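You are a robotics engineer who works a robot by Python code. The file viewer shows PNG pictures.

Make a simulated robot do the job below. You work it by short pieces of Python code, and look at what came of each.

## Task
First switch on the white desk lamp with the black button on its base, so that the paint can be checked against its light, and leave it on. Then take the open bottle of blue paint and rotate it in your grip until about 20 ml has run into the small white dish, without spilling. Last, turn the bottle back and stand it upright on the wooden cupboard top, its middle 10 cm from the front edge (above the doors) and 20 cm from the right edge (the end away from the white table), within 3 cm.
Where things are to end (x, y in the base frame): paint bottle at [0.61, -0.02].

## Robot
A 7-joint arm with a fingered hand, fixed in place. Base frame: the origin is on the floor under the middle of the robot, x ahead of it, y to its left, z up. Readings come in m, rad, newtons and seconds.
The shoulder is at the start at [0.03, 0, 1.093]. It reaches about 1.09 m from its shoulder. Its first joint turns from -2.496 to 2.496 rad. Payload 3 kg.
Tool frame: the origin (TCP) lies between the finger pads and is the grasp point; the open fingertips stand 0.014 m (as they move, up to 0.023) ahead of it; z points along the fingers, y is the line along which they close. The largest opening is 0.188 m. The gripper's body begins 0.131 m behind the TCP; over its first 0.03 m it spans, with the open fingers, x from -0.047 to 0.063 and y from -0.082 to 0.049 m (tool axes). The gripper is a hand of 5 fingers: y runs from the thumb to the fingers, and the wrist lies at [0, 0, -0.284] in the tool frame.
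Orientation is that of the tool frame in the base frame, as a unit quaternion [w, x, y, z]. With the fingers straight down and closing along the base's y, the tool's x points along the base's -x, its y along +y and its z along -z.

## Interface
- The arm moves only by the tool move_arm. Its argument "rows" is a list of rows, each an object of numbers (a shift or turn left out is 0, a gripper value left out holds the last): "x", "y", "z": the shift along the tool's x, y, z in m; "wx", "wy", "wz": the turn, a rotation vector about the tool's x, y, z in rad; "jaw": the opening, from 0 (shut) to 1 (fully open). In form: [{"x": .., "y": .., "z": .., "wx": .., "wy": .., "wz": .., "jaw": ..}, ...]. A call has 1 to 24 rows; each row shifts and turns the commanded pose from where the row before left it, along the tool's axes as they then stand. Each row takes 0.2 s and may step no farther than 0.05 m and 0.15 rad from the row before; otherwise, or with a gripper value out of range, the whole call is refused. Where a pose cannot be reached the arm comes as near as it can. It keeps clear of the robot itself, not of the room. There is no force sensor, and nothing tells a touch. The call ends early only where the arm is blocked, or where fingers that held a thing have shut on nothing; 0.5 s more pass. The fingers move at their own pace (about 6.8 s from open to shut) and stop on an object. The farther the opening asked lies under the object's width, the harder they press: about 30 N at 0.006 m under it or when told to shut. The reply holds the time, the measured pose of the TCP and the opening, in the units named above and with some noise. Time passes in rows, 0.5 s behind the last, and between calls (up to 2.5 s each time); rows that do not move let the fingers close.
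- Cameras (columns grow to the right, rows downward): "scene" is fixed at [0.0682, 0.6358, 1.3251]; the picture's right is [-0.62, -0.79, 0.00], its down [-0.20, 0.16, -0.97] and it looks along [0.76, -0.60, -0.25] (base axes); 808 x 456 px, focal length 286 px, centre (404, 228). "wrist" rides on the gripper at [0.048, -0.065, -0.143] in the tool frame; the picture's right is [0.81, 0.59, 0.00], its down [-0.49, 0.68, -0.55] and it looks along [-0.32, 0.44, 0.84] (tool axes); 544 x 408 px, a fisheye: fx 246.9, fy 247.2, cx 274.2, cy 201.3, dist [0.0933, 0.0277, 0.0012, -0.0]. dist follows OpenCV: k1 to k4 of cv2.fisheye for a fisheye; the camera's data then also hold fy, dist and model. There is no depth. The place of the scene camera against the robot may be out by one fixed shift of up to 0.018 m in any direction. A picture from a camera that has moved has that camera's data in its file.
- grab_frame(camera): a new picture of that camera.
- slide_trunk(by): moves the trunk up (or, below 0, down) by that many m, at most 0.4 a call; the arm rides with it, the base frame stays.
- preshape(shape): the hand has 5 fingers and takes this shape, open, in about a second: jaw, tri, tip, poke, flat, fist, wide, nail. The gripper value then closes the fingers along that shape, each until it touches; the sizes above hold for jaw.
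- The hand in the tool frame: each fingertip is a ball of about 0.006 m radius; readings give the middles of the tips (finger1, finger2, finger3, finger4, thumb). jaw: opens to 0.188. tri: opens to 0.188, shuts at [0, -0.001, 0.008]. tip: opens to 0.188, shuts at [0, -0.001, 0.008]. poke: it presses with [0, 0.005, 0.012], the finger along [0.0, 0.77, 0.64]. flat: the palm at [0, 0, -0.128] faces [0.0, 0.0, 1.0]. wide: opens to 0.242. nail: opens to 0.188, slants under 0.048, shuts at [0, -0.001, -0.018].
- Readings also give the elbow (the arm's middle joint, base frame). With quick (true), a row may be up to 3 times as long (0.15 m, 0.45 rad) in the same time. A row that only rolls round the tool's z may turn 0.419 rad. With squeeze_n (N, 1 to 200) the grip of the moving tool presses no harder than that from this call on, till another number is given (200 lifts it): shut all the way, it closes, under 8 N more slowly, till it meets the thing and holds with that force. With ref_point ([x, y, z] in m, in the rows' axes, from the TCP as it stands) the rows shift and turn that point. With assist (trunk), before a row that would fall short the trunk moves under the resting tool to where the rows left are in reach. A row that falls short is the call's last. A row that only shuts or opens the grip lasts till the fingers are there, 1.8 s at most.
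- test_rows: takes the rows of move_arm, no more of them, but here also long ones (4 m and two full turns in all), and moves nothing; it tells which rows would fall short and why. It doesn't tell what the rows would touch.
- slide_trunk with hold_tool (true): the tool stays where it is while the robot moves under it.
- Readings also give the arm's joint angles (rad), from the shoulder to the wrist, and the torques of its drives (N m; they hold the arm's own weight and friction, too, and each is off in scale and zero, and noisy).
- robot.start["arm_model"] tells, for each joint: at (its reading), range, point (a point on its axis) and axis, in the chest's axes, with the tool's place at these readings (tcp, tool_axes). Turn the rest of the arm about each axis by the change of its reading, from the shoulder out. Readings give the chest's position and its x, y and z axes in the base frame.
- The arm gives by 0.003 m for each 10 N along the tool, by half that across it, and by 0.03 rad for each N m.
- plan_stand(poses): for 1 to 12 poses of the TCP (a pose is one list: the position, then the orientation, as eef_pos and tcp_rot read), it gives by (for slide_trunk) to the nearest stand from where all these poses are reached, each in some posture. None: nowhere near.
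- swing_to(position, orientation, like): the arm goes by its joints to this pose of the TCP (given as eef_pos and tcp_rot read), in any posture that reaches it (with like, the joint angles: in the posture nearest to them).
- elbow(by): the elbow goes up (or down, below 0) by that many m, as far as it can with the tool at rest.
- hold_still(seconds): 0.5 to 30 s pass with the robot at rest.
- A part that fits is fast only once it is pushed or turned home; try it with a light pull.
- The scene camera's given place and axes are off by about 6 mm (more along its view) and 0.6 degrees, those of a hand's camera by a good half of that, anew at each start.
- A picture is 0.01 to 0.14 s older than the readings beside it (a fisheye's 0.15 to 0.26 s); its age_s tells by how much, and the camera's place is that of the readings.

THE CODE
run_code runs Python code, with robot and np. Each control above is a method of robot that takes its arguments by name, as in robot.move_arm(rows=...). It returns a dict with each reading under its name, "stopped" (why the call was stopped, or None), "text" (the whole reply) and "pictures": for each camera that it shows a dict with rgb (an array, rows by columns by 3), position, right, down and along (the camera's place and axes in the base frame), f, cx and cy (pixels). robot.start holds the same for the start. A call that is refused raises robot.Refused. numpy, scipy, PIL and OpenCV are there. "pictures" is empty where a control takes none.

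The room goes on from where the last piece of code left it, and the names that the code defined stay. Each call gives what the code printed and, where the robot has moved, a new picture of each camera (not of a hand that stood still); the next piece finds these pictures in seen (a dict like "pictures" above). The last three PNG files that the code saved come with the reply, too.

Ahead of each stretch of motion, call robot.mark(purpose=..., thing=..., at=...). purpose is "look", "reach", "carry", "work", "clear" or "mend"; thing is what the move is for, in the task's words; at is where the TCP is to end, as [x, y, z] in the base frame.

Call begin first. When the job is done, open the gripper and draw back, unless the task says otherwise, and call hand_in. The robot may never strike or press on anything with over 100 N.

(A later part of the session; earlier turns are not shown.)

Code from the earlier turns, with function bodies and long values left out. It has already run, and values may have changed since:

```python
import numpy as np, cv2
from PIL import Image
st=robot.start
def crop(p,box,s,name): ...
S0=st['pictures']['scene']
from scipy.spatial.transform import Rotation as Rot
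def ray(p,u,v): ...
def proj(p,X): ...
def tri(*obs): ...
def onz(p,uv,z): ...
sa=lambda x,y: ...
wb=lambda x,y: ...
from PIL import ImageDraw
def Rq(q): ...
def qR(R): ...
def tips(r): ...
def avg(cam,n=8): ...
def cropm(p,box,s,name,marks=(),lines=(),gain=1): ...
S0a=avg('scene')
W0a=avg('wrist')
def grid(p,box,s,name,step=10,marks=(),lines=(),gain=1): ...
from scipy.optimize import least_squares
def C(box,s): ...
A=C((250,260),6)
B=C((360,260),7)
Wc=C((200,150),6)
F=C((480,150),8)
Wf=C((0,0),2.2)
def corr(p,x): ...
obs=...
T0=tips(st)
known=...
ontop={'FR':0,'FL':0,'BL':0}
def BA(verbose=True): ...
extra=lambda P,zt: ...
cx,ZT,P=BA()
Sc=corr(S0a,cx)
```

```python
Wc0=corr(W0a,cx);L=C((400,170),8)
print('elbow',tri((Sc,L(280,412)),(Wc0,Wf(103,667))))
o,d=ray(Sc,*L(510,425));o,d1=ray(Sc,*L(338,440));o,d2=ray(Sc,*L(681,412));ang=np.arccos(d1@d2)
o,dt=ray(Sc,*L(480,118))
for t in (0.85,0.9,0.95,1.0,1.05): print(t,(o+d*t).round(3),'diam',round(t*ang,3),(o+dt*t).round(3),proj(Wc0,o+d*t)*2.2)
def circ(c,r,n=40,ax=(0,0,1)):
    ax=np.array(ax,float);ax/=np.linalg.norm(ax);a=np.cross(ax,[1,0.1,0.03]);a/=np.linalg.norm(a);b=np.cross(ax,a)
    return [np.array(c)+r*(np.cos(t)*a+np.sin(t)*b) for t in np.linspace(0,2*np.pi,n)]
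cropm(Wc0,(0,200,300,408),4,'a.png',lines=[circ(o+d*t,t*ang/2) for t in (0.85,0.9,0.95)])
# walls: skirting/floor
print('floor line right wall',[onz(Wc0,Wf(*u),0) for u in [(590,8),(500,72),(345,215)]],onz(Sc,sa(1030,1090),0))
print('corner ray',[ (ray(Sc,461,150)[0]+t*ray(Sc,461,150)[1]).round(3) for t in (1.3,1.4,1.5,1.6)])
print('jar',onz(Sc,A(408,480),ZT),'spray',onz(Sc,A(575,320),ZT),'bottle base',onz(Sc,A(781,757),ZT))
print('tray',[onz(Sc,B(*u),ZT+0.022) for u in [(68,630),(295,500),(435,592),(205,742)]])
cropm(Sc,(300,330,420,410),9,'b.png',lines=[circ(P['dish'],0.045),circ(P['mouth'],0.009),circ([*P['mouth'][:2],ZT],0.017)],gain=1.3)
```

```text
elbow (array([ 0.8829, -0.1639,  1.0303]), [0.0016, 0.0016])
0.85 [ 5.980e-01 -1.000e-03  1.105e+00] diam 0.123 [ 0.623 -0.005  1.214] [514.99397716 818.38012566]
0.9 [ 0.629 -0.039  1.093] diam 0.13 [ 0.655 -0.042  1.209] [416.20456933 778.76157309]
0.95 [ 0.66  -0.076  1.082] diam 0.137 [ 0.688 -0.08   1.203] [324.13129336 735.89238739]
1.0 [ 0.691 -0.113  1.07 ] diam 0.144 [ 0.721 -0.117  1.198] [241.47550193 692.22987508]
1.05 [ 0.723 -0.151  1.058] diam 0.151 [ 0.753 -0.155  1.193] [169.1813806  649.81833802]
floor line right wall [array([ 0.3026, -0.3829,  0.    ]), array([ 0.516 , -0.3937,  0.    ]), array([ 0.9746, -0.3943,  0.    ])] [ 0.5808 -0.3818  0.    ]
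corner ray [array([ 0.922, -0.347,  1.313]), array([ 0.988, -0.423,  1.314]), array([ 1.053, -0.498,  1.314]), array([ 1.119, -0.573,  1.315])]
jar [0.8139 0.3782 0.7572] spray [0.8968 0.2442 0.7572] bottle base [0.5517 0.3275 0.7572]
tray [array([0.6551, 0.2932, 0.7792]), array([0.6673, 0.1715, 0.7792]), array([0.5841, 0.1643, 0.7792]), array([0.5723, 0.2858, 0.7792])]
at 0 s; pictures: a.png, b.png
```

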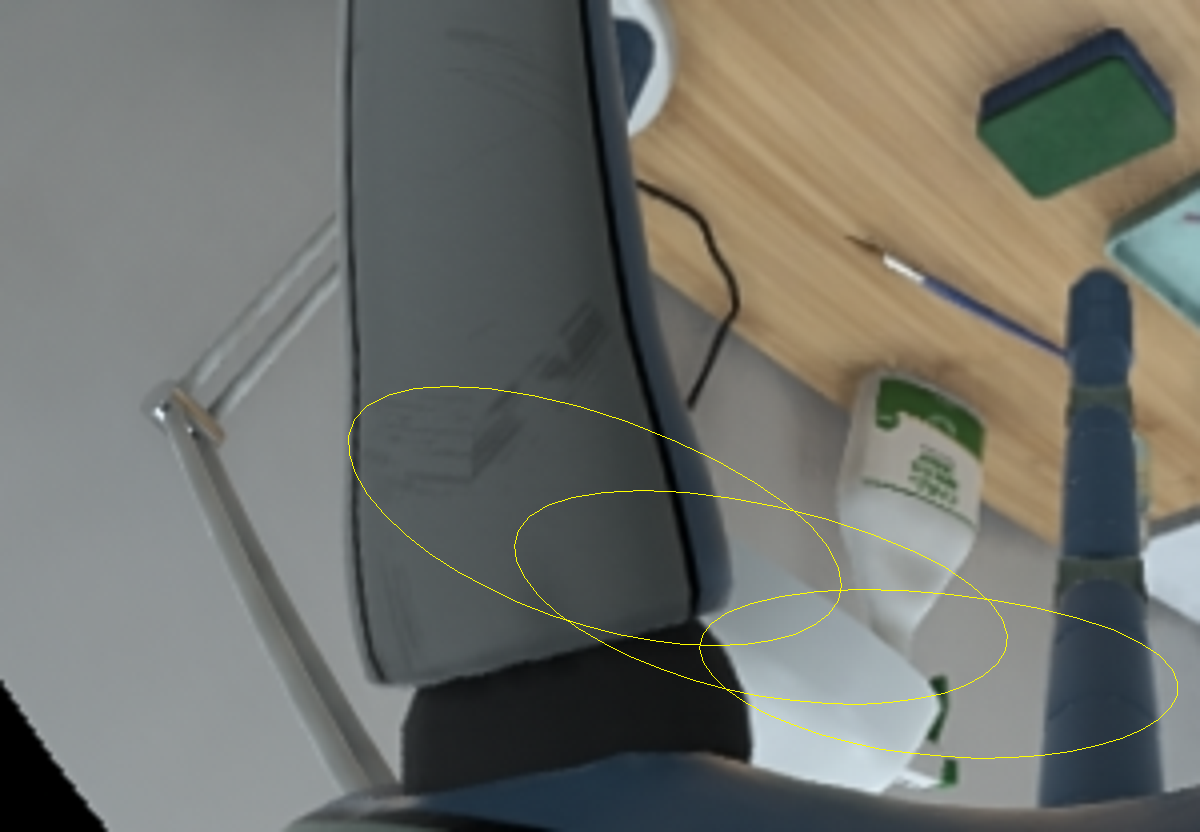

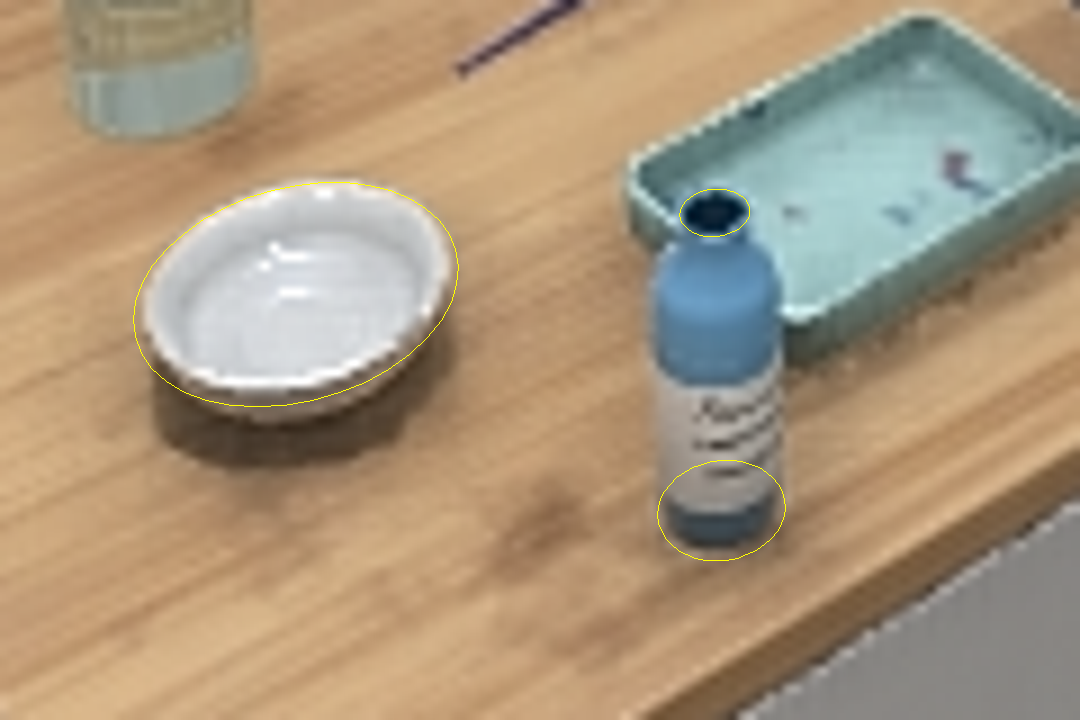

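```python
from scipy.spatial.transform import Slerp
am=st['arm_model'];q0=np.array(am['at']);AP=np.array(am['point']);AX=np.array(am['axis']);RG=np.array(am['range'])
CH=np.array(st['chest position'])
def fk(q,ch=None):
    ch=CH if ch is None else ch
    R=np.eye(3);t=np.zeros(3);pts=[]
    for i in range(7):
        pts.append(R@AP[i]+t+ch)
        Ri=Rot.from_rotvec(AX[i]*(q[i]-q0[i])).as_matrix()
        t=t+R@(AP[i]-Ri@AP[i]);R=R@Ri
    return R@np.array(am['tcp'])+t+ch,R@np.array(am['tool_axes']).T,np.array(pts)
NW=np.linalg.norm(AX,axis=1)
def ik(p,R,qs):
    def f(q):
        a,b,_=fk(q);return np.r_[(a-p)*10,Rot.from_matrix(b@R.T).as_rotvec()*3,0.03*(q-qs)*NW**0.5]
    s=least_squares(f,np.clip(qs,RG[:,0]+1e-4,RG[:,1]-1e-4),bounds=(RG[:,0],RG[:,1]));return s.x,np.linalg.norm(s.fun[:6])
def seg(a,b,r,n=8): return [(np.array(a)+(np.array(b)-np.array(a))*t,r) for t in np.linspace(0,1,n)]
SH=np.array([0.641,-0.054,1.089])
OB={'shade':[(c,0.012) for c in circ(SH+[0,0,0.005],0.058,20)]+[(c,0.012) for c in circ(SH+[0.008,0,0.045],0.04,14)]+seg(SH+[0.012,0,0.06],SH+[0.025,0,0.105],0.03,3),
 'lamparm':seg([0.832,-0.138,0.78],[0.883,-0.164,1.03],0.015,20)+seg([0.883,-0.164,1.03],[0.68,-0.07,1.17],0.012,20),
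 'spray':seg([0.897,0.244,0.78],[0.897,0.244,0.99],0.05),'jar':seg([0.814,0.378,0.78],[0.814,0.378,0.82],0.035,3)}
def body(p,R,q,rf=0.06):
    _,_,J=fk(q)
    T=lambda v:p+R@np.array(v)
    return [(T([0,0,-0.06]),rf),(T([0,0,-0.1]),0.055),(T([0,0,-0.145]),0.052),(T([0.05,-0.068,-0.15]),0.025)]+seg(T([0,0,-0.19]),T([0,0,-0.284]),0.045,4)+seg(J[5],J[4],0.055)+seg(J[4],J[3],0.06,3)
def clear(p,R,q,rf=0.06):
    b=body(p,R,q,rf);o={}
    for k,v in OB.items(): o[k]=round(min(np.linalg.norm(c-d)-r-s for c,r in b for d,s in v),3)
    o['wall']=round(min(c[1]-r+0.385 for c,r in b),3)
    return {k:float(v) for k,v in o.items()}
def rows_from(p,R,poses,jaws=None):
    rows=[]
    for i,(p1,R1) in enumerate(poses):
        d=R.T@(p1-p);w=Rot.from_matrix(R.T@R1).as_rotvec()
        r=dict(zip(('x','y','z','wx','wy','wz'),map(float,np.r_[d,w])))
        if jaws is not None and jaws[i] is not None: r['jaw']=float(jaws[i])
        rows.append(r);p,R=p1,R1
    return rows
def ease(n,a=0.25):
    v=np.minimum(1,np.minimum((np.arange(n)+0.7)/(a*n),(n-np.arange(n)-0.3)/(a*n)));return np.clip(np.cumsum(v)/v.sum(),0,1)
def bez(ps,t):
    ps=[np.array(p,float) for p in ps]
    while len(ps)>1: ps=[a+(b-a)*t for a,b in zip(ps,ps[1:])]
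    return ps[0]
def path(ps,R0,R1,n):
    sl=Slerp([0,1],Rot.from_matrix([R0,R1]));return [(bez(ps,t),sl(t).as_matrix()) for t in ease(n)]
def check(poses,q,rf=0.06,every=2):
    for i,(p,R) in enumerate(poses):
        q,e=ik(p,R,q)
        if i%every==0 or i==len(poses)-1: print(i,p.round(3),q.round(2),round(e,3),clear(p,R,q,rf))
    return q
def mx(rows): return max(np.linalg.norm([r['x'],r['y'],r['z']]) for r in rows),max(np.linalg.norm([r['wx'],r['wy'],r['wz']]) for r in rows)
Rz=lambda a:Rot.from_euler('z',a,degrees=True).as_matrix()
RD=np.diag([-1.,1,-1])
def lean(azim,t): # wrist leans toward azimuth by t deg
    h=np.array([np.cos(np.radians(azim)),np.sin(np.radians(azim)),0]);return Rot.from_rotvec(np.cross([0,0,1],h)*np.radians(t)).as_matrix()
cp=np.array(st['eef_pos']);cR=Rq(st['tcp_rot'])
Rb=lean(200,35)@Rz(85)@RD
print('finger dir',Rb@[0,.77,.64])
btn=np.array([0.798,-0.176,0.78])
pre=btn+[-0.025,-0.008,0.065]
ps=path([cp,[0.55,-0.21,0.91],pre],cR,Rb,16)
q=check(ps,q0);check([(btn+[0,0,0.012],Rb)],q)
rows=rows_from(cp,cR,ps);print(mx(rows));print(robot.test_rows(rows=rows)['text'])
```

```text
finger dir [-0.30352431  0.23582672 -0.92453164]
0 [ 0.454 -0.133  1.05 ] [ 0.21  0.17  0.1   0.4  -0.21  0.34 -1.79] 0.0 {'shade': 0.075, 'lamparm': 0.169, 'spray': 0.484, 'jar': 0.594, 'wall': 0.159}
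2 [ 0.473 -0.146  1.025] [ 0.21  0.19  0.12  0.4  -0.25  0.31 -1.91] 0.0 {'shade': 0.065, 'lamparm': 0.163, 'spray': 0.476, 'jar': 0.585, 'wall': 0.143}
4 [ 0.51  -0.165  0.985] [ 0.2   0.23  0.16  0.38 -0.31  0.26 -2.16] 0.0 {'shade': 0.058, 'lamparm': 0.154, 'spray': 0.46, 'jar': 0.569, 'wall': 0.12}
6 [ 0.556 -0.179  0.947] [ 0.15  0.28  0.23  0.33 -0.3   0.23 -2.51] 0.0 {'shade': 0.052, 'lamparm': 0.147, 'spray': 0.443, 'jar': 0.551, 'wall': 0.101}
8 [ 0.608 -0.187  0.913] [ 0.09  0.34  0.29  0.25 -0.09  0.25 -3.  ] 0.0 {'shade': 0.049, 'lamparm': 0.144, 'spray': 0.422, 'jar': 0.533, 'wall': 0.089}
10 [ 0.666 -0.19   0.884] [ 0.69  0.49 -0.2   0.03  0.26  0.37 -3.  ] 0.002 {'shade': 0.054, 'lamparm': 0.135, 'spray': 0.399, 'jar': 0.515, 'wall': 0.083}
12 [ 0.728 -0.188  0.859] [ 0.67  0.51 -0.25  0.02  0.13  0.32 -3.  ] 0.642 {'shade': 0.024, 'lamparm': 0.09, 'spray': 0.374, 'jar': 0.498, 'wall': 0.084}
14 [ 0.767 -0.185  0.847] [ 0.62  0.51 -0.25  0.03  0.06  0.27 -3.  ] 1.021 {'shade': 0.003, 'lamparm': 0.053, 'spray': 0.359, 'jar': 0.489, 'wall': 0.088}
15 [ 0.773 -0.184  0.845] [ 0.61  0.51 -0.25  0.04  0.05  0.26 -3.  ] 1.082 {'shade': 0.0, 'lamparm': 0.047, 'spray': 0.357, 'jar': 0.488, 'wall': 0.088}
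0 [ 0.798 -0.176  0.792] [ 0.47  0.54 -0.18  0.04 -0.    0.23 -3.  ] 1.338 {'shade': 0.005, 'lamparm': 0.014, 'spray': 0.341, 'jar': 0.473, 'wall': 0.096}
(np.float64(0.034283547754802794), np.float64(0.12769643947086085))
would fall short: row 10, 11, 12, 13, 14, 15, 16 (row 10: joint 7 at its end (1 is at the shoulder); short by 0.011 m and 0.052 rad; another posture of the arm reaches the last pose; with assist the robot looks for a place from which the rows are in reach)
fingertips at the last pose, as now bent (base frame): [[0.803, -0.278, 0.832], [0.709, -0.227, 0.783], [0.711, -0.113, 0.811], [0.805, -0.094, 0.878], [0.862, -0.196, 0.891]]
at 0 s; pictures: scene, wrist
```

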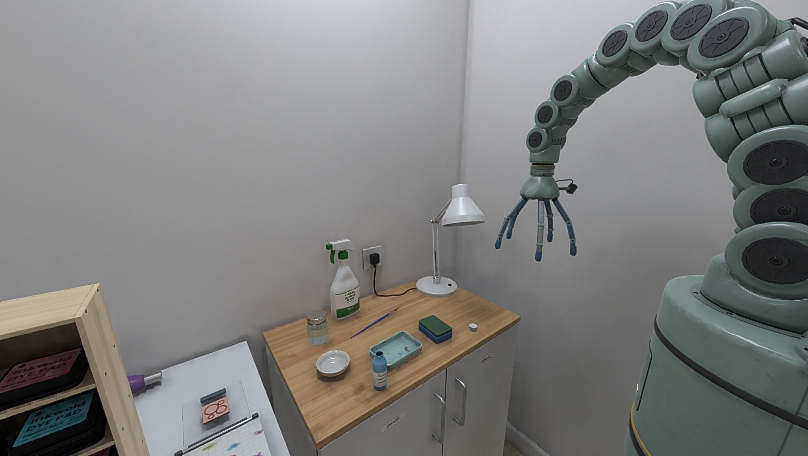

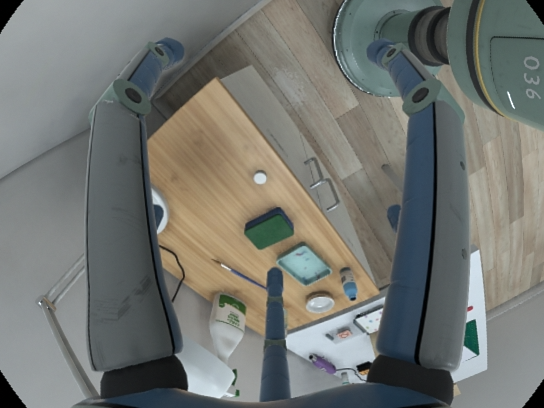

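```python
for az,t,yw in [(205,35,45),(205,35,55),(200,38,50)]:
    Rb=lean(az,t)@Rz(yw)@RD
    print(az,t,yw,'finger dir',Rb@[0,.77,.64])
    ps=path([cp,[0.55,-0.20,0.91],pre],cR,Rb,16)
    q=check(ps,q0,every=5);check([(btn+[0,0,0.012],Rb)],q)
    rows=rows_from(cp,cR,ps+[(btn+[0,0,0.005],Rb)]);print(robot.test_rows(rows=rows)['text'])
```

```text
205 35 45 finger dir [-0.16861168  0.71973887 -0.67531182]
0 [ 0.454 -0.132  1.05 ] [ 0.21  0.17  0.1   0.4  -0.21  0.34 -1.78] 0.0 {'shade': 0.075, 'lamparm': 0.169, 'spray': 0.484, 'jar': 0.594, 'wall': 0.159}
5 [ 0.532 -0.168  0.966] [ 0.2   0.26  0.21  0.34 -0.23  0.27 -2.21] 0.0 {'shade': 0.054, 'lamparm': 0.151, 'spray': 0.451, 'jar': 0.559, 'wall': 0.109}
10 [ 0.666 -0.187  0.884] [ 0.36  0.49  0.05  0.04  0.33  0.4  -2.68] 0.023 {'shade': 0.061, 'lamparm': 0.142, 'spray': 0.398, 'jar': 0.515, 'wall': 0.069}
15 [ 0.773 -0.184  0.845] [ 0.34  0.52  0.06  0.04  0.51  0.31 -2.97] 0.832 {'shade': 0.054, 'lamparm': 0.047, 'spray': 0.359, 'jar': 0.491, 'wall': 0.058}
0 [ 0.798 -0.176  0.792] [ 0.3   0.54  0.05  0.04  0.51  0.27 -2.96] 1.183 {'shade': 0.046, 'lamparm': 0.015, 'spray': 0.344, 'jar': 0.476, 'wall': 0.066}
would fall short: row 17 (row 17: joint 2 at its end (1 is at the shoulder); short by 0.045 m and 0.017 rad; the last pose is in reach with the trunk moved by -0.15 m; with assist the robot looks for a place from which the rows are in reach)
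fingertips at the last pose, as now bent (base frame): [[0.771, -0.256, 0.734], [0.717, -0.151, 0.731], [0.782, -0.076, 0.795], [0.875, -0.135, 0.836], [0.868, -0.246, 0.798]]
205 35 55 finger dir [-0.23494852  0.62621775 -0.74508424]
0 [ 0.454 -0.132  1.05 ] [ 0.21  0.17  0.1   0.4  -0.21  0.34 -1.78] 0.0 {'shade': 0.075, 'lamparm': 0.169, 'spray': 0.484, 'jar': 0.594, 'wall': 0.159}
5 [ 0.532 -0.168  0.966] [ 0.19  0.26  0.21  0.35 -0.25  0.26 -2.24] 0.0 {'shade': 0.054, 'lamparm': 0.15, 'spray': 0.451, 'jar': 0.559, 'wall': 0.109}
10 [ 0.666 -0.187  0.884] [ 0.33  0.49  0.07  0.04  0.33  0.4  -2.82] 0.007 {'shade': 0.06, 'lamparm': 0.14, 'spray': 0.398, 'jar': 0.515, 'wall': 0.07}
15 [ 0.773 -0.184  0.845] [ 0.39  0.53  0.    0.02  0.43  0.32 -3.  ] 0.849 {'shade': 0.043, 'lamparm': 0.047, 'spray': 0.359, 'jar': 0.491, 'wall': 0.06}
0 [ 0.798 -0.176  0.792] [ 0.34  0.55  0.01  0.02  0.42  0.28 -3.  ] 1.194 {'shade': 0.036, 'lamparm': 0.015, 'spray': 0.344, 'jar': 0.476, 'wall': 0.068}
would fall short: row 17 (row 17: joint 2, 7 at its end (1 is at the shoulder); short by 0.056 m and 0.0 rad; the last pose is in reach with the trunk moved by -0.15 m; with assist the robot looks for a place from which the rows are in reach)
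fingertips at the last pose, as now bent (base frame): [[0.785, -0.264, 0.74], [0.717, -0.168, 0.726], [0.768, -0.079, 0.785], [0.866, -0.121, 0.835], [0.876, -0.234, 0.807]]
200 38 50 finger dir [-0.14289957  0.65762465 -0.74135655]
0 [ 0.454 -0.132  1.05 ] [ 0.21  0.17  0.1   0.4  -0.21  0.34 -1.78] 0.0 {'shade': 0.075, 'lamparm': 0.169, 'spray': 0.484, 'jar': 0.594, 'wall': 0.159}
5 [ 0.532 -0.168  0.966] [ 0.2   0.25  0.21  0.36 -0.26  0.24 -2.2 ] 0.0 {'shade': 0.054, 'lamparm': 0.152, 'spray': 0.451, 'jar': 0.559, 'wall': 0.111}
10 [ 0.666 -0.187  0.884] [ 0.15  0.45  0.22  0.11  0.32  0.34 -2.92] 0.0 {'shade': 0.059, 'lamparm': 0.144, 'spray': 0.398, 'jar': 0.514, 'wall': 0.073}
15 [ 0.773 -0.184  0.845] [ 0.37  0.53  0.02  0.02  0.48  0.3  -3.  ] 0.734 {'shade': 0.048, 'lamparm': 0.049, 'spray': 0.358, 'jar': 0.489, 'wall': 0.063}
0 [ 0.798 -0.176  0.792] [ 0.32  0.55  0.03  0.03  0.48  0.26 -3.  ] 1.096 {'shade': 0.043, 'lamparm': 0.017, 'spray': 0.343, 'jar': 0.474, 'wall': 0.071}
would fall short: row 17 (row 17: joint 2, 7 at its end (1 is at the shoulder); short by 0.024 m and 0.0 rad; the last pose is in reach with the trunk moved by -0.05 m; with assist the robot looks for a place from which the rows are in reach)
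fingertips at the last pose, as now bent (base frame): [[0.779, -0.261, 0.738], [0.721, -0.16, 0.723], [0.777, -0.077, 0.786], [0.868, -0.127, 0.839], [0.87, -0.241, 0.81]]
at 0 s; pictures: scene, wrist
```

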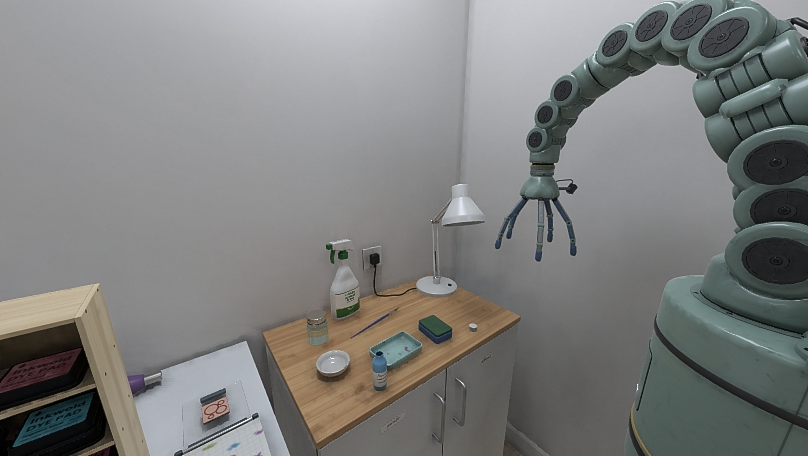

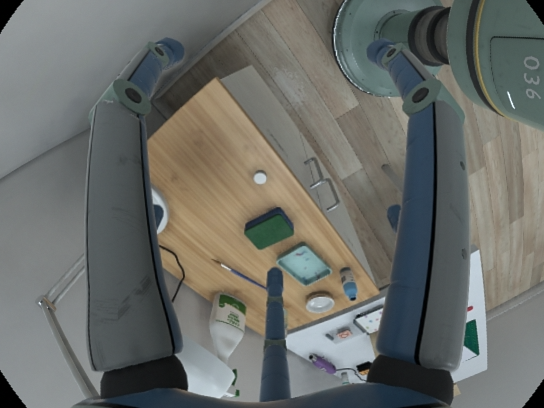

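```python
def rx(a): c,s=np.cos(a),np.sin(a);return np.array([[1,0,0],[0,c,-s],[0,s,c]])
def ry(a): c,s=np.cos(a),np.sin(a);return np.array([[c,0,s],[0,1,0],[-s,0,c]])
def rz(a): c,s=np.cos(a),np.sin(a);return np.array([[c,-s,0],[s,c,0],[0,0,1]])
RT=np.eye(3)
def fk(q):
    Lk=0.0606;p=CH+[0.03,0,-0.085];R=rz(-q[0]);J=[p]
    p=p+R[:,2]*0.085
    for f,a,l in [(ry,q[1],Lk)]*3+[(rx,q[2],Lk)]*2+[(ry,q[3],Lk)]*4+[(rz,q[4],0.06)]+[(ry,q[5],0.0588)]*2+[(ry,q[5],0.06),(rz,q[6],0.2238)]:
        J.append(p);R=R@f(a);p=p+R[:,2]*l
    return p,R@RT,np.array(J)
RT=fk(q0)[1].T@Rot.from_matrix(np.array(am['tool_axes']).T).as_matrix();print(RT.round(3))
p_,R_,J=fk(q0);print((p_-CH).round(4),(J[[0,3,5,9,10,13,14]]-CH-AP).round(4))
def ik(p,R,qs):
    mid=RG.mean(1);hw=(RG[:,1]-RG[:,0])/2
    def f(q):
        a,b,_=fk(q);return np.r_[(a-p)*10,Rot.from_matrix(b@R.T).as_rotvec()*3,0.03*(q-qs)*NW**0.5,0.01*((q-mid)/hw)**5]
    s=least_squares(f,np.clip(qs,RG[:,0]+1e-4,RG[:,1]-1e-4),bounds=(RG[:,0],RG[:,1]));return s.x,np.linalg.norm(s.fun[:6])
def body(p,R,q,rf=0.06):
    _,_,J=fk(q)
    T=lambda v:p+R@np.array(v)
    return [(T([0,0,-0.06]),rf),(T([0,0,-0.1]),0.055),(T([0,0,-0.145]),0.052),(T([0.05,-0.068,-0.15]),0.025)]+seg(T([0,0,-0.19]),T([0,0,-0.284]),0.045,4)+[(j,0.05) for j in J[5:14]]
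cR=Rq(st['tcp_rot'])
CAMD=np.array([np.cos(np.radians(-54)),np.sin(np.radians(-54)),0])
def Rg(uaz,t): # camera side toward azimuth uaz, wrist leaning toward uaz by t
    return lean(uaz,t)@Rz(uaz+126)@RD
bot=np.array([0.551,0.328,0.815]);plc=np.array([0.61,-0.02,0.815])
Rb=lean(200,38)@Rz(45)@RD
for dz in (-0.1,-0.15,-0.19):
    CH=np.array(st['chest position'])+[0,0,dz];print('dz',dz)
    q=check(path([cp+[0,0,dz],pre],cR,Rb,6)+[(btn,Rb)],q0,every=3)
    for uaz in (-90,):
        q1=check(path([[0.55,-0.1,0.92],bot],Rb,Rg(uaz,-26),6),q,every=10)
        q2=check(path([bot,[0.669,0.43,0.83]],Rg(uaz,-26),Rg(uaz,70),6),q1,every=2)
        q3=check(path([[0.669,0.43,0.83],[0.6,0.3,0.9],plc],Rg(uaz,70),Rg(-70,-26),6),q2,every=10)
for uaz in (-60,-90,-120):
    print(robot.plan_stand(poses=[list(btn)+qR(Rb),list(bot)+qR(Rg(uaz,-26)),[0.669,0.43,0.83]+qR(Rg(uaz,70)),[0.669,0.43,0.83]+qR(Rg(uaz,20)),list(plc)+qR(Rg(-70,-26))])['text'])
CH=np.array(st['chest position'])
```

```text
[[ 0. -1.  0.]
 [ 1.  0.  0.]
 [-0.  0.  1.]]
[ 0.4531 -0.1307 -0.1219] [[ 0.      0.      0.    ]
 [ 0.      0.      0.    ]
 [ 0.      0.     -0.0001]
 [-0.0001 -0.     -0.0001]
 [-0.     -0.0001 -0.0001]
 [ 0.0013 -0.0003  0.0012]
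 [ 0.0013 -0.0003  0.0012]]
dz -0.1
0 [ 0.482 -0.136  0.944] [ 0.2   0.18  0.11  0.4  -0.22  0.32 -1.84] 0.0 {'shade': 0.066, 'lamparm': 0.165, 'spray': 0.456, 'jar': 0.546, 'wall': 0.153}
3 [ 0.677 -0.168  0.877] [ 0.    0.32  0.32  0.27 -0.01  0.23 -2.72] 0.001 {'shade': 0.037, 'lamparm': 0.123, 'spray': 0.375, 'jar': 0.491, 'wall': 0.093}
6 [ 0.798 -0.176  0.78 ] [ 0.66  0.56 -0.17  0.04  0.5   0.28 -2.94] 0.001 {'shade': 0.081, 'lamparm': 0.015, 'spray': 0.343, 'jar': 0.474, 'wall': 0.07}
0 [ 0.55 -0.06  0.91] [ 0.24  0.15  0.24  0.55  0.1  -0.   -3.  ] 0.001 {'shade': 0.066, 'lamparm': 0.187, 'spray': 0.381, 'jar': 0.459, 'wall': 0.195}
5 [0.551 0.328 0.815] [-0.74  0.58 -0.02 -0.1  -0.37  0.67 -1.55] 0.324 {'shade': 0.306, 'lamparm': 0.411, 'spray': 0.253, 'jar': 0.174, 'wall': 0.476}
0 [0.562 0.338 0.816] [-0.68  0.58 -0.01 -0.1  -0.25  0.65 -1.57] 0.205 {'shade': 0.288, 'lamparm': 0.394, 'spray': 0.243, 'jar': 0.164, 'wall': 0.467}
2 [0.61  0.379 0.822] [-0.56  0.49  0.11  0.07  0.35  0.43 -1.93] 0.001 {'shade': 0.183, 'lamparm': 0.26, 'spray': 0.196, 'jar': 0.118, 'wall': 0.434}
4 [0.658 0.42  0.829] [-0.23  0.65  0.04 -0.05  1.11  0.45 -2.26] 0.023 {'shade': 0.069, 'lamparm': 0.186, 'spray': 0.142, 'jar': 0.066, 'wall': 0.38}
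5 [0.669 0.43  0.83 ] [-0.21  0.65  0.04 -0.01  1.3   0.44 -2.45] 0.172 {'shade': 0.086, 'lamparm': 0.204, 'spray': 0.132, 'jar': 0.053, 'wall': 0.376}
0 [0.657 0.404 0.842] [-0.22  0.63  0.05 -0.04  1.11  0.47 -2.32] 0.002 {'shade': 0.048, 'lamparm': 0.166, 'spray': 0.139, 'jar': 0.072, 'wall': 0.376}
5 [ 0.61  -0.02   0.815] [ 0.13  0.36 -0.3   0.27 -0.23  0.32 -2.  ] 0.0 {'shade': 0.05, 'lamparm': 0.16, 'spray': 0.268, 'jar': 0.337, 'wall': 0.33}
dz -0.15
0 [ 0.482 -0.136  0.899] [ 0.2   0.17  0.11  0.4  -0.22  0.32 -1.84] 0.0 {'shade': 0.075, 'lamparm': 0.165, 'spray': 0.455, 'jar': 0.534, 'wall': 0.153}
3 [ 0.677 -0.168  0.863] [ 0.02  0.3   0.31  0.26 -0.04  0.25 -2.67] 0.0 {'shade': 0.041, 'lamparm': 0.127, 'spray': 0.376, 'jar': 0.489, 'wall': 0.093}
6 [ 0.798 -0.176  0.78 ] [ 0.66  0.52 -0.17  0.07  0.54  0.29 -2.93] 0.0 {'shade': 0.081, 'lamparm': 0.015, 'spray': 0.343, 'jar': 0.474, 'wall': 0.07}
0 [ 0.55 -0.06  0.91] [ 0.25  0.12  0.19  0.54  0.21  0.05 -3.  ] 0.001 {'shade': 0.066, 'lamparm': 0.187, 'spray': 0.381, 'jar': 0.459, 'wall': 0.195}
5 [0.551 0.328 0.815] [-0.75  0.55 -0.02 -0.08 -0.37  0.68 -1.57] 0.338 {'shade': 0.306, 'lamparm': 0.411, 'spray': 0.253, 'jar': 0.174, 'wall': 0.476}
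0 [0.562 0.338 0.816] [-0.68  0.55 -0.02 -0.1  -0.25  0.67 -1.59] 0.225 {'shade': 0.288, 'lamparm': 0.394, 'spray': 0.243, 'jar': 0.164, 'wall': 0.466}
2 [0.61  0.379 0.822] [-0.25  0.64 -0.11 -0.23  0.29  0.66 -1.6 ] 0.001 {'shade': 0.159, 'lamparm': 0.25, 'spray': 0.196, 'jar': 0.118, 'wall': 0.393}
4 [0.658 0.42  0.829] [ 0.    0.65 -0.12 -0.09  0.96  0.46 -2.07] 0.002 {'shade': 0.072, 'lamparm': 0.19, 'spray': 0.142, 'jar': 0.066, 'wall': 0.341}
5 [0.669 0.43  0.83 ] [-0.2   0.65  0.04 -0.06  1.26  0.46 -2.29] 0.075 {'shade': 0.096, 'lamparm': 0.211, 'spray': 0.132, 'jar': 0.053, 'wall': 0.374}
0 [0.657 0.404 0.842] [-0.19  0.56  0.03  0.03  1.1   0.45 -2.38] 0.0 {'shade': 0.045, 'lamparm': 0.162, 'spray': 0.139, 'jar': 0.072, 'wall': 0.372}
5 [ 0.61  -0.02   0.815] [ 0.15  0.33 -0.32  0.26 -0.14  0.35 -2.09] 0.0 {'shade': 0.05, 'lamparm': 0.16, 'spray': 0.268, 'jar': 0.337, 'wall': 0.33}
dz -0.19
0 [ 0.482 -0.136  0.862] [ 0.2   0.17  0.11  0.39 -0.22  0.33 -1.84] 0.0 {'shade': 0.077, 'lamparm': 0.166, 'spray': 0.456, 'jar': 0.527, 'wall': 0.153}
3 [ 0.677 -0.168  0.851] [ 0.03  0.29  0.29  0.25 -0.05  0.28 -2.64] 0.0 {'shade': 0.046, 'lamparm': 0.129, 'spray': 0.375, 'jar': 0.487, 'wall': 0.093}
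6 [ 0.798 -0.176  0.78 ] [ 0.6   0.48 -0.13  0.08  0.56  0.3  -2.95] 0.0 {'shade': 0.081, 'lamparm': 0.015, 'spray': 0.343, 'jar': 0.474, 'wall': 0.07}
0 [ 0.55 -0.06  0.91] [ 0.25  0.09  0.13  0.52  0.3   0.1  -3.  ] 0.001 {'shade': 0.066, 'lamparm': 0.187, 'spray': 0.381, 'jar': 0.459, 'wall': 0.195}
5 [0.551 0.328 0.815] [-0.76  0.51 -0.01 -0.06 -0.38  0.68 -1.58] 0.375 {'shade': 0.306, 'lamparm': 0.411, 'spray': 0.253, 'jar': 0.174, 'wall': 0.475}
0 [0.562 0.338 0.816] [-0.69  0.51 -0.01 -0.08 -0.26  0.68 -1.6 ] 0.262 {'shade': 0.288, 'lamparm': 0.394, 'spray': 0.243, 'jar': 0.164, 'wall': 0.465}
2 [0.61  0.379 0.822] [-0.56  0.45  0.11  0.03  0.31  0.5  -1.85] 0.001 {'shade': 0.178, 'lamparm': 0.259, 'spray': 0.196, 'jar': 0.118, 'wall': 0.432}
4 [0.658 0.42  0.829] [-0.42  0.55  0.17  0.02  1.1   0.48 -2.3 ] 0.0 {'shade': 0.071, 'lamparm': 0.188, 'spray': 0.142, 'jar': 0.066, 'wall': 0.409}
5 [0.669 0.43  0.83 ] [-0.21  0.62  0.05 -0.06  1.26  0.47 -2.23] 0.027 {'shade': 0.099, 'lamparm': 0.214, 'spray': 0.132, 'jar': 0.053, 'wall': 0.376}
0 [0.657 0.404 0.842] [-0.19  0.52  0.04  0.05  1.09  0.46 -2.35] 0.001 {'shade': 0.046, 'lamparm': 0.164, 'spray': 0.139, 'jar': 0.072, 'wall': 0.372}
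5 [ 0.61  -0.02   0.815] [ 0.15  0.3  -0.31  0.25 -0.1   0.38 -2.14] 0.0 {'shade': 0.05, 'lamparm': 0.16, 'spray': 0.268, 'jar': 0.337, 'wall': 0.33}
by: None
by: None
by: None
at 0 s; pictures: scene, wrist
```

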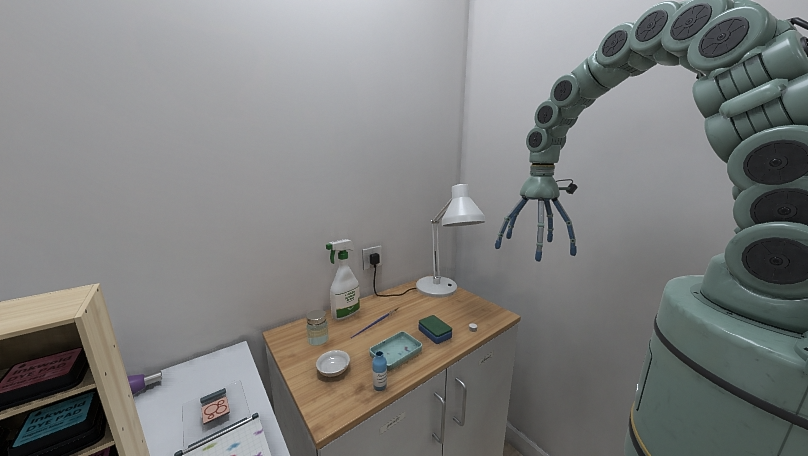

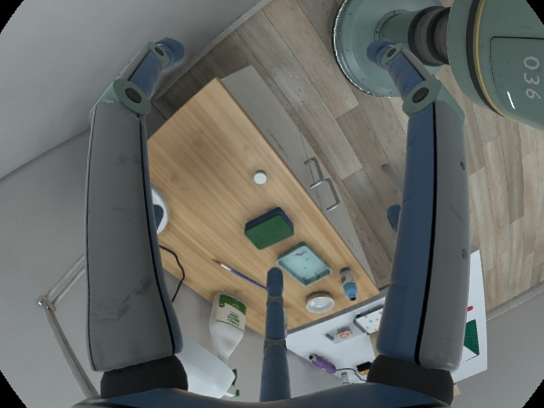

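```python
def ikbest(p,R,qs):
    mid=RG.mean(1);hw=(RG[:,1]-RG[:,0])/2
    def f(q):
        a,b,_=fk(q);return np.r_[(a-p)*100,Rot.from_matrix(b@R.T).as_rotvec()*30,0.2*((q-mid)/hw)**4]
    s=least_squares(f,qs,bounds=(RG[:,0],RG[:,1]));return s.x.round(2),round(np.linalg.norm(s.fun[:6])/100,4),np.abs((s.x-mid)/hw).max().round(2)
for dz in (-0.12,-0.17):
    CH=np.array(st['chest position'])+[0,0,dz];print('dz',dz)
    for u in (-75,-60,-45,-30,-15): print('pick',u,ikbest(bot,Rg(u,-26),[-.6,.4,0,.1,-.3,.4,-2.2]),ikbest(bot+[0,0,0.1],Rg(u,-26),[-.6,.4,0,.1,-.3,.4,-2.2]))
    for u in (-100,-120,-150): 
        for t in (10,40,60,80): print('pour',u,t,ikbest(np.array([0.669,0.394,0.825])-0.03*Rz(u)[:,0],Rg(u,t),[-.5,.4,0,.1,.3,.4,-1.5]))
    for az,t,yw in [(200,38,45),(195,42,45),(195,42,55)]:
        R=lean(az,t)@Rz(yw)@RD;q=ikbest(btn,R,[.3,.4,0,.1,.3,.3,-2.7]);print('btn',q,clear(btn,R,q[0]),R@[0,.77,.64])
CH=np.array(st['chest position'])
print(robot.plan_stand(poses=[list(btn)+qR(Rb),list(bot)+qR(Rg(-45,-26)),[0.68,0.42,0.83]+qR(Rg(-120,70)),[0.68,0.42,0.83]+qR(Rg(-120,30)),list(plc)+qR(Rg(-45,-26))])['text'])
```

```text
dz -0.12
pick -75 (array([-0.77,  0.57, -0.02, -0.09, -0.43,  0.66, -1.79]), np.float64(0.0115), np.float64(0.97)) (array([-0.79,  0.5 , -0.01, -0.06, -0.44,  0.68, -1.83]), np.float64(0.0191), np.float64(1.0))
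pick -60 (array([-0.83,  0.49,  0.01,  0.06, -0.44,  0.53, -1.89]), np.float64(0.0), np.float64(0.78)) (array([-0.84,  0.46,  0.01,  0.01, -0.46,  0.62, -2.01]), np.float64(0.0001), np.float64(0.9))
pick -45 (array([-0.75,  0.42, -0.05,  0.17, -0.44,  0.42, -1.98]), np.float64(0.0), np.float64(0.66)) (array([-0.8 ,  0.37, -0.01,  0.15, -0.44,  0.49, -2.1 ]), np.float64(0.0), np.float64(0.72))
pick -30 (array([-0.8 ,  0.37, -0.01,  0.26, -0.54,  0.32, -2.13]), np.float64(0.0), np.float64(0.71)) (array([-0.85,  0.32,  0.03,  0.24, -0.52,  0.39, -2.26]), np.float64(0.0), np.float64(0.75))
pick -15 (array([-0.96,  0.33,  0.16,  0.31, -0.84,  0.25, -2.25]), np.float64(0.0), np.float64(0.75)) (array([-1.03,  0.27,  0.21,  0.29, -0.8 ,  0.33, -2.41]), np.float64(0.0), np.float64(0.8))
pour -100 10 (array([-0.53,  0.56,  0.01, -0.09,  0.13,  0.52, -1.48]), np.float64(0.0542), np.float64(0.84))
pour -100 40 (array([-0.33,  0.54,  0.01,  0.02,  0.66,  0.39, -1.89]), np.float64(0.0), np.float64(0.79))
pour -100 60 (array([-0.01,  0.54, -0.14,  0.1 ,  1.22,  0.32, -2.43]), np.float64(0.0), np.float64(0.81))
pour -100 80 (array([-0.19,  0.62,  0.03,  0.08,  1.61,  0.41, -2.78]), np.float64(0.0001), np.float64(0.96))
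pour -120 10 (array([-0.54,  0.56,  0.  , -0.09,  0.09,  0.51, -1.13]), np.float64(0.0504), np.float64(0.85))
pour -120 40 (array([-0.19,  0.45, -0.16,  0.17,  0.76,  0.2 , -1.68]), np.float64(0.0), np.float64(0.62))
pour -120 60 (array([-0.94,  0.47,  0.47,  0.21,  1.34,  0.26, -2.72]), np.float64(0.0), np.float64(0.9))
pour -120 80 (array([-1.04,  0.59,  0.53,  0.18,  1.95,  0.4 , -3.  ]), np.float64(0.0001), np.float64(1.0))
pour -150 10 (array([-0.55,  0.56, -0.  , -0.09, -0.01,  0.51, -0.6 ]), np.float64(0.0483), np.float64(0.85))
pour -150 40 (array([-0.56,  0.4 , -0.  ,  0.25, -0.11,  0.08, -0.49]), np.float64(0.0), np.float64(0.55))
pour -150 60 (array([-0.38,  0.4 , -0.18,  0.36,  0.21, -0.18, -0.59]), np.float64(0.0), np.float64(0.54))
pour -150 80 (array([-0.34,  0.48, -0.22,  0.37,  0.26, -0.39, -0.62]), np.float64(0.0), np.float64(0.68))
btn (array([ 0.77,  0.57, -0.24,  0.01,  0.41,  0.3 , -2.84]), np.float64(0.0), np.float64(0.95)) {'shade': 0.085, 'lamparm': 0.015, 'spray': 0.343, 'jar': 0.474, 'wall': 0.07} [-0.10938697  0.7028303  -0.70467301]
btn (array([ 0.96,  0.57, -0.38,  0.04,  0.39,  0.23, -2.82]), np.float64(0.0), np.float64(0.94)) {'shade': 0.083, 'lamparm': 0.017, 'spray': 0.342, 'jar': 0.472, 'wall': 0.075} [-0.03530101  0.68090424 -0.73322797]
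btn (array([ 0.98,  0.58, -0.39,  0.03,  0.34,  0.24, -2.96]), np.float64(0.0), np.float64(0.99)) {'shade': 0.086, 'lamparm': 0.017, 'spray': 0.342, 'jar': 0.472, 'wall': 0.078} [-0.09429781  0.585395   -0.80679651]
dz -0.17
pick -75 (array([-0.77,  0.54, -0.02, -0.09, -0.44,  0.68, -1.81]), np.float64(0.0136), np.float64(1.0)) (array([-0.81,  0.45,  0.  , -0.03, -0.45,  0.68, -1.85]), np.float64(0.0281), np.float64(1.0))
pick -60 (array([-0.84,  0.46,  0.02,  0.04, -0.44,  0.57, -1.94]), np.float64(0.0), np.float64(0.83)) (array([-0.82,  0.46, -0.01, -0.05, -0.48,  0.68, -2.09]), np.float64(0.0029), np.float64(1.0))
pick -45 (array([-0.77,  0.39, -0.03,  0.17, -0.44,  0.45, -2.04]), np.float64(0.0), np.float64(0.68)) (array([-0.83,  0.36,  0.  ,  0.12, -0.46,  0.53, -2.17]), np.float64(0.0), np.float64(0.79))
pick -30 (array([-0.84,  0.34,  0.03,  0.25, -0.54,  0.35, -2.19]), np.float64(0.0), np.float64(0.73)) (array([-0.82,  0.3 ,  0.01,  0.21, -0.47,  0.43, -2.33]), np.float64(0.0), np.float64(0.78))
pick -15 (array([-1.  ,  0.3 ,  0.2 ,  0.31, -0.83,  0.29, -2.33]), np.float64(0.0), np.float64(0.78)) (array([-1.03,  0.25,  0.2 ,  0.27, -0.75,  0.37, -2.5 ]), np.float64(0.0), np.float64(0.83))
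pour -100 10 (array([-0.53,  0.54,  0.01, -0.09,  0.14,  0.55, -1.47]), np.float64(0.0571), np.float64(0.8))
pour -100 40 (array([-0.32,  0.51,  0.  ,  0.02,  0.64,  0.41, -1.83]), np.float64(0.0), np.float64(0.74))
pour -100 60 (array([ 0.13,  0.51, -0.24,  0.1 ,  1.19,  0.32, -2.3 ]), np.float64(0.0), np.float64(0.77))
pour -100 80 (array([-0.41,  0.57,  0.19,  0.12,  1.59,  0.44, -2.79]), np.float64(0.0), np.float64(0.93))
pour -120 10 (array([-0.54,  0.54,  0.  , -0.09,  0.09,  0.54, -1.13]), np.float64(0.0533), np.float64(0.8))
pour -120 40 (array([-0.14,  0.42, -0.19,  0.17,  0.72,  0.23, -1.59]), np.float64(0.0), np.float64(0.57))
pour -120 60 (array([-0.89,  0.41,  0.46,  0.23,  1.2 ,  0.23, -2.66]), np.float64(0.0), np.float64(0.89))
pour -120 80 (array([-1.07,  0.52,  0.58,  0.2 ,  1.76,  0.38, -3.  ]), np.float64(0.0001), np.float64(1.0))
pour -150 10 (array([-0.55,  0.54, -0.  , -0.09, -0.01,  0.53, -0.6 ]), np.float64(0.0512), np.float64(0.8))
pour -150 40 (array([-0.55,  0.37, -0.01,  0.25, -0.07,  0.11, -0.52]), np.float64(0.0), np.float64(0.49))
pour -150 60 (array([-0.38,  0.36, -0.2 ,  0.37,  0.19, -0.16, -0.53]), np.float64(0.0), np.float64(0.46))
pour -150 80 (array([-0.33,  0.42, -0.27,  0.4 ,  0.32, -0.38, -0.55]), np.float64(0.0), np.float64(0.58))
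btn (array([ 0.82,  0.54, -0.28,  0.  ,  0.4 ,  0.33, -2.76]), np.float64(0.0), np.float64(0.92)) {'shade': 0.079, 'lamparm': 0.015, 'spray': 0.343, 'jar': 0.474, 'wall': 0.07} [-0.10938697  0.7028303  -0.70467301]
btn (array([ 1.01,  0.54, -0.41,  0.03,  0.4 ,  0.26, -2.75]), np.float64(0.0), np.float64(0.92)) {'shade': 0.087, 'lamparm': 0.017, 'spray': 0.342, 'jar': 0.472, 'wall': 0.075} [-0.03530101  0.68090424 -0.73322797]
btn (array([ 1.03,  0.55, -0.42,  0.02,  0.35,  0.27, -2.89]), np.float64(0.0), np.float64(0.96)) {'shade': 0.091, 'lamparm': 0.017, 'spray': 0.342, 'jar': 0.472, 'wall': 0.078} [-0.09429781  0.585395   -0.80679651]
by: -0.1
at 0 s; pictures: scene, wrist
```

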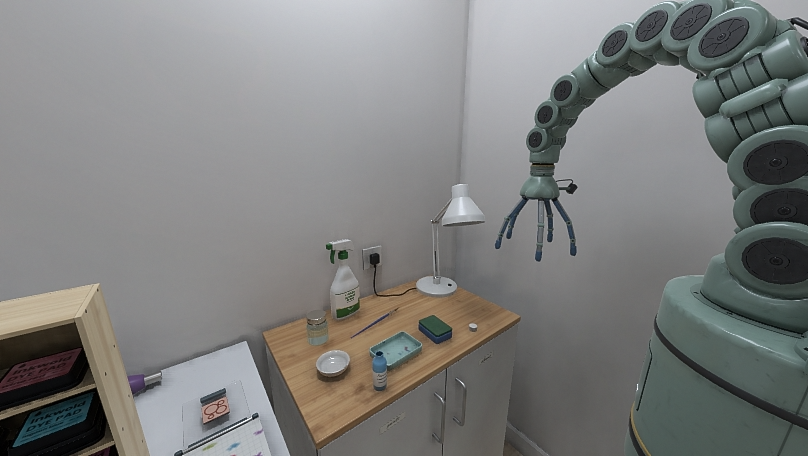

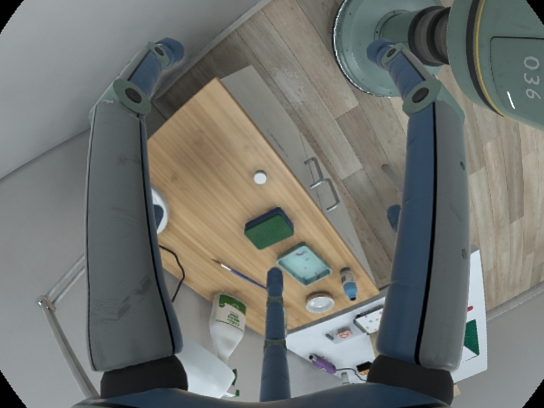

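```python
robot.mark(purpose='reach',thing='black button on the lamp base',at=[0.798,-0.176,0.80])
r=robot.preshape(shape='poke');print(r['text'])
r=robot.slide_trunk(by=-0.15);print(r['text'])
S1=avg('scene');W1=avg('wrist');r1=r
cropm(corr(S1,cx),(400,200,620,360),5,'a.png',tips(r),gain=1.2)
cropm(corr(W1,cx),(0,0,544,408),2.2,'b.png',list(tips(r))+[btn,P['cap'],P['mouth'],P['FR']])
```

```text
time: 1.6
eef_pos: [0.4511, -0.1305, 1.0542]
tcp_rot: [0.0, 0.001, 1.0, -0.001]
grip_width: 0.0001
shape: poke
fingertips: [[0.0141, -0.0044, -0.049], [0.0091, 0.0118, -0.0482], [-0.0087, 0.0118, -0.0484], [-0.0135, -0.004, -0.0473], [-0.0006, 0.0051, 0.0074]]
joint angles: [0.209, 0.162, 0.099, 0.401, -0.201, 0.351, -1.772]
joint torques: [1.53, -11.19, 0.39, -1.1, 0.0, -0.01, 0.08]
elbow: [0.2933, -0.0968, 1.4984]
trunk travel left (down, up): [-0.201, 0.289]
chest position: [0.0017, -0.0002, 1.1781]
chest axes: [[1.0, 0.0, 0.0], [0.0, 1.0, 0.0], [0.0, 0.0, 1.0]]
time: 4.1
eef_pos: [0.4517, -0.1304, 0.9055]
tcp_rot: [0.0, 0.001, 1.0, -0.001]
grip_width: 0.0001
shape: poke
fingertips: [[0.0151, -0.0051, -0.0514], [0.0093, 0.0135, -0.0502], [-0.009, 0.0132, -0.0501], [-0.0144, -0.0049, -0.051], [-0.0006, -0.0001, 0.0081]]
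joint angles: [0.208, 0.162, 0.099, 0.4, -0.201, 0.351, -1.772]
joint torques: [1.71, -10.88, 0.92, -1.31, 0.04, 0.14, 0.1]
elbow: [0.2936, -0.1, 1.3521]
trunk travel left (down, up): [-0.051, 0.439]
chest position: [0.0004, -0.0004, 1.029]
chest axes: [[1.0, 0.0, 0.0], [0.0, 1.0, 0.0], [0.0, 0.0, 1.0]]
at 4 s; pictures: scene, wrist, a.png, b.png
```

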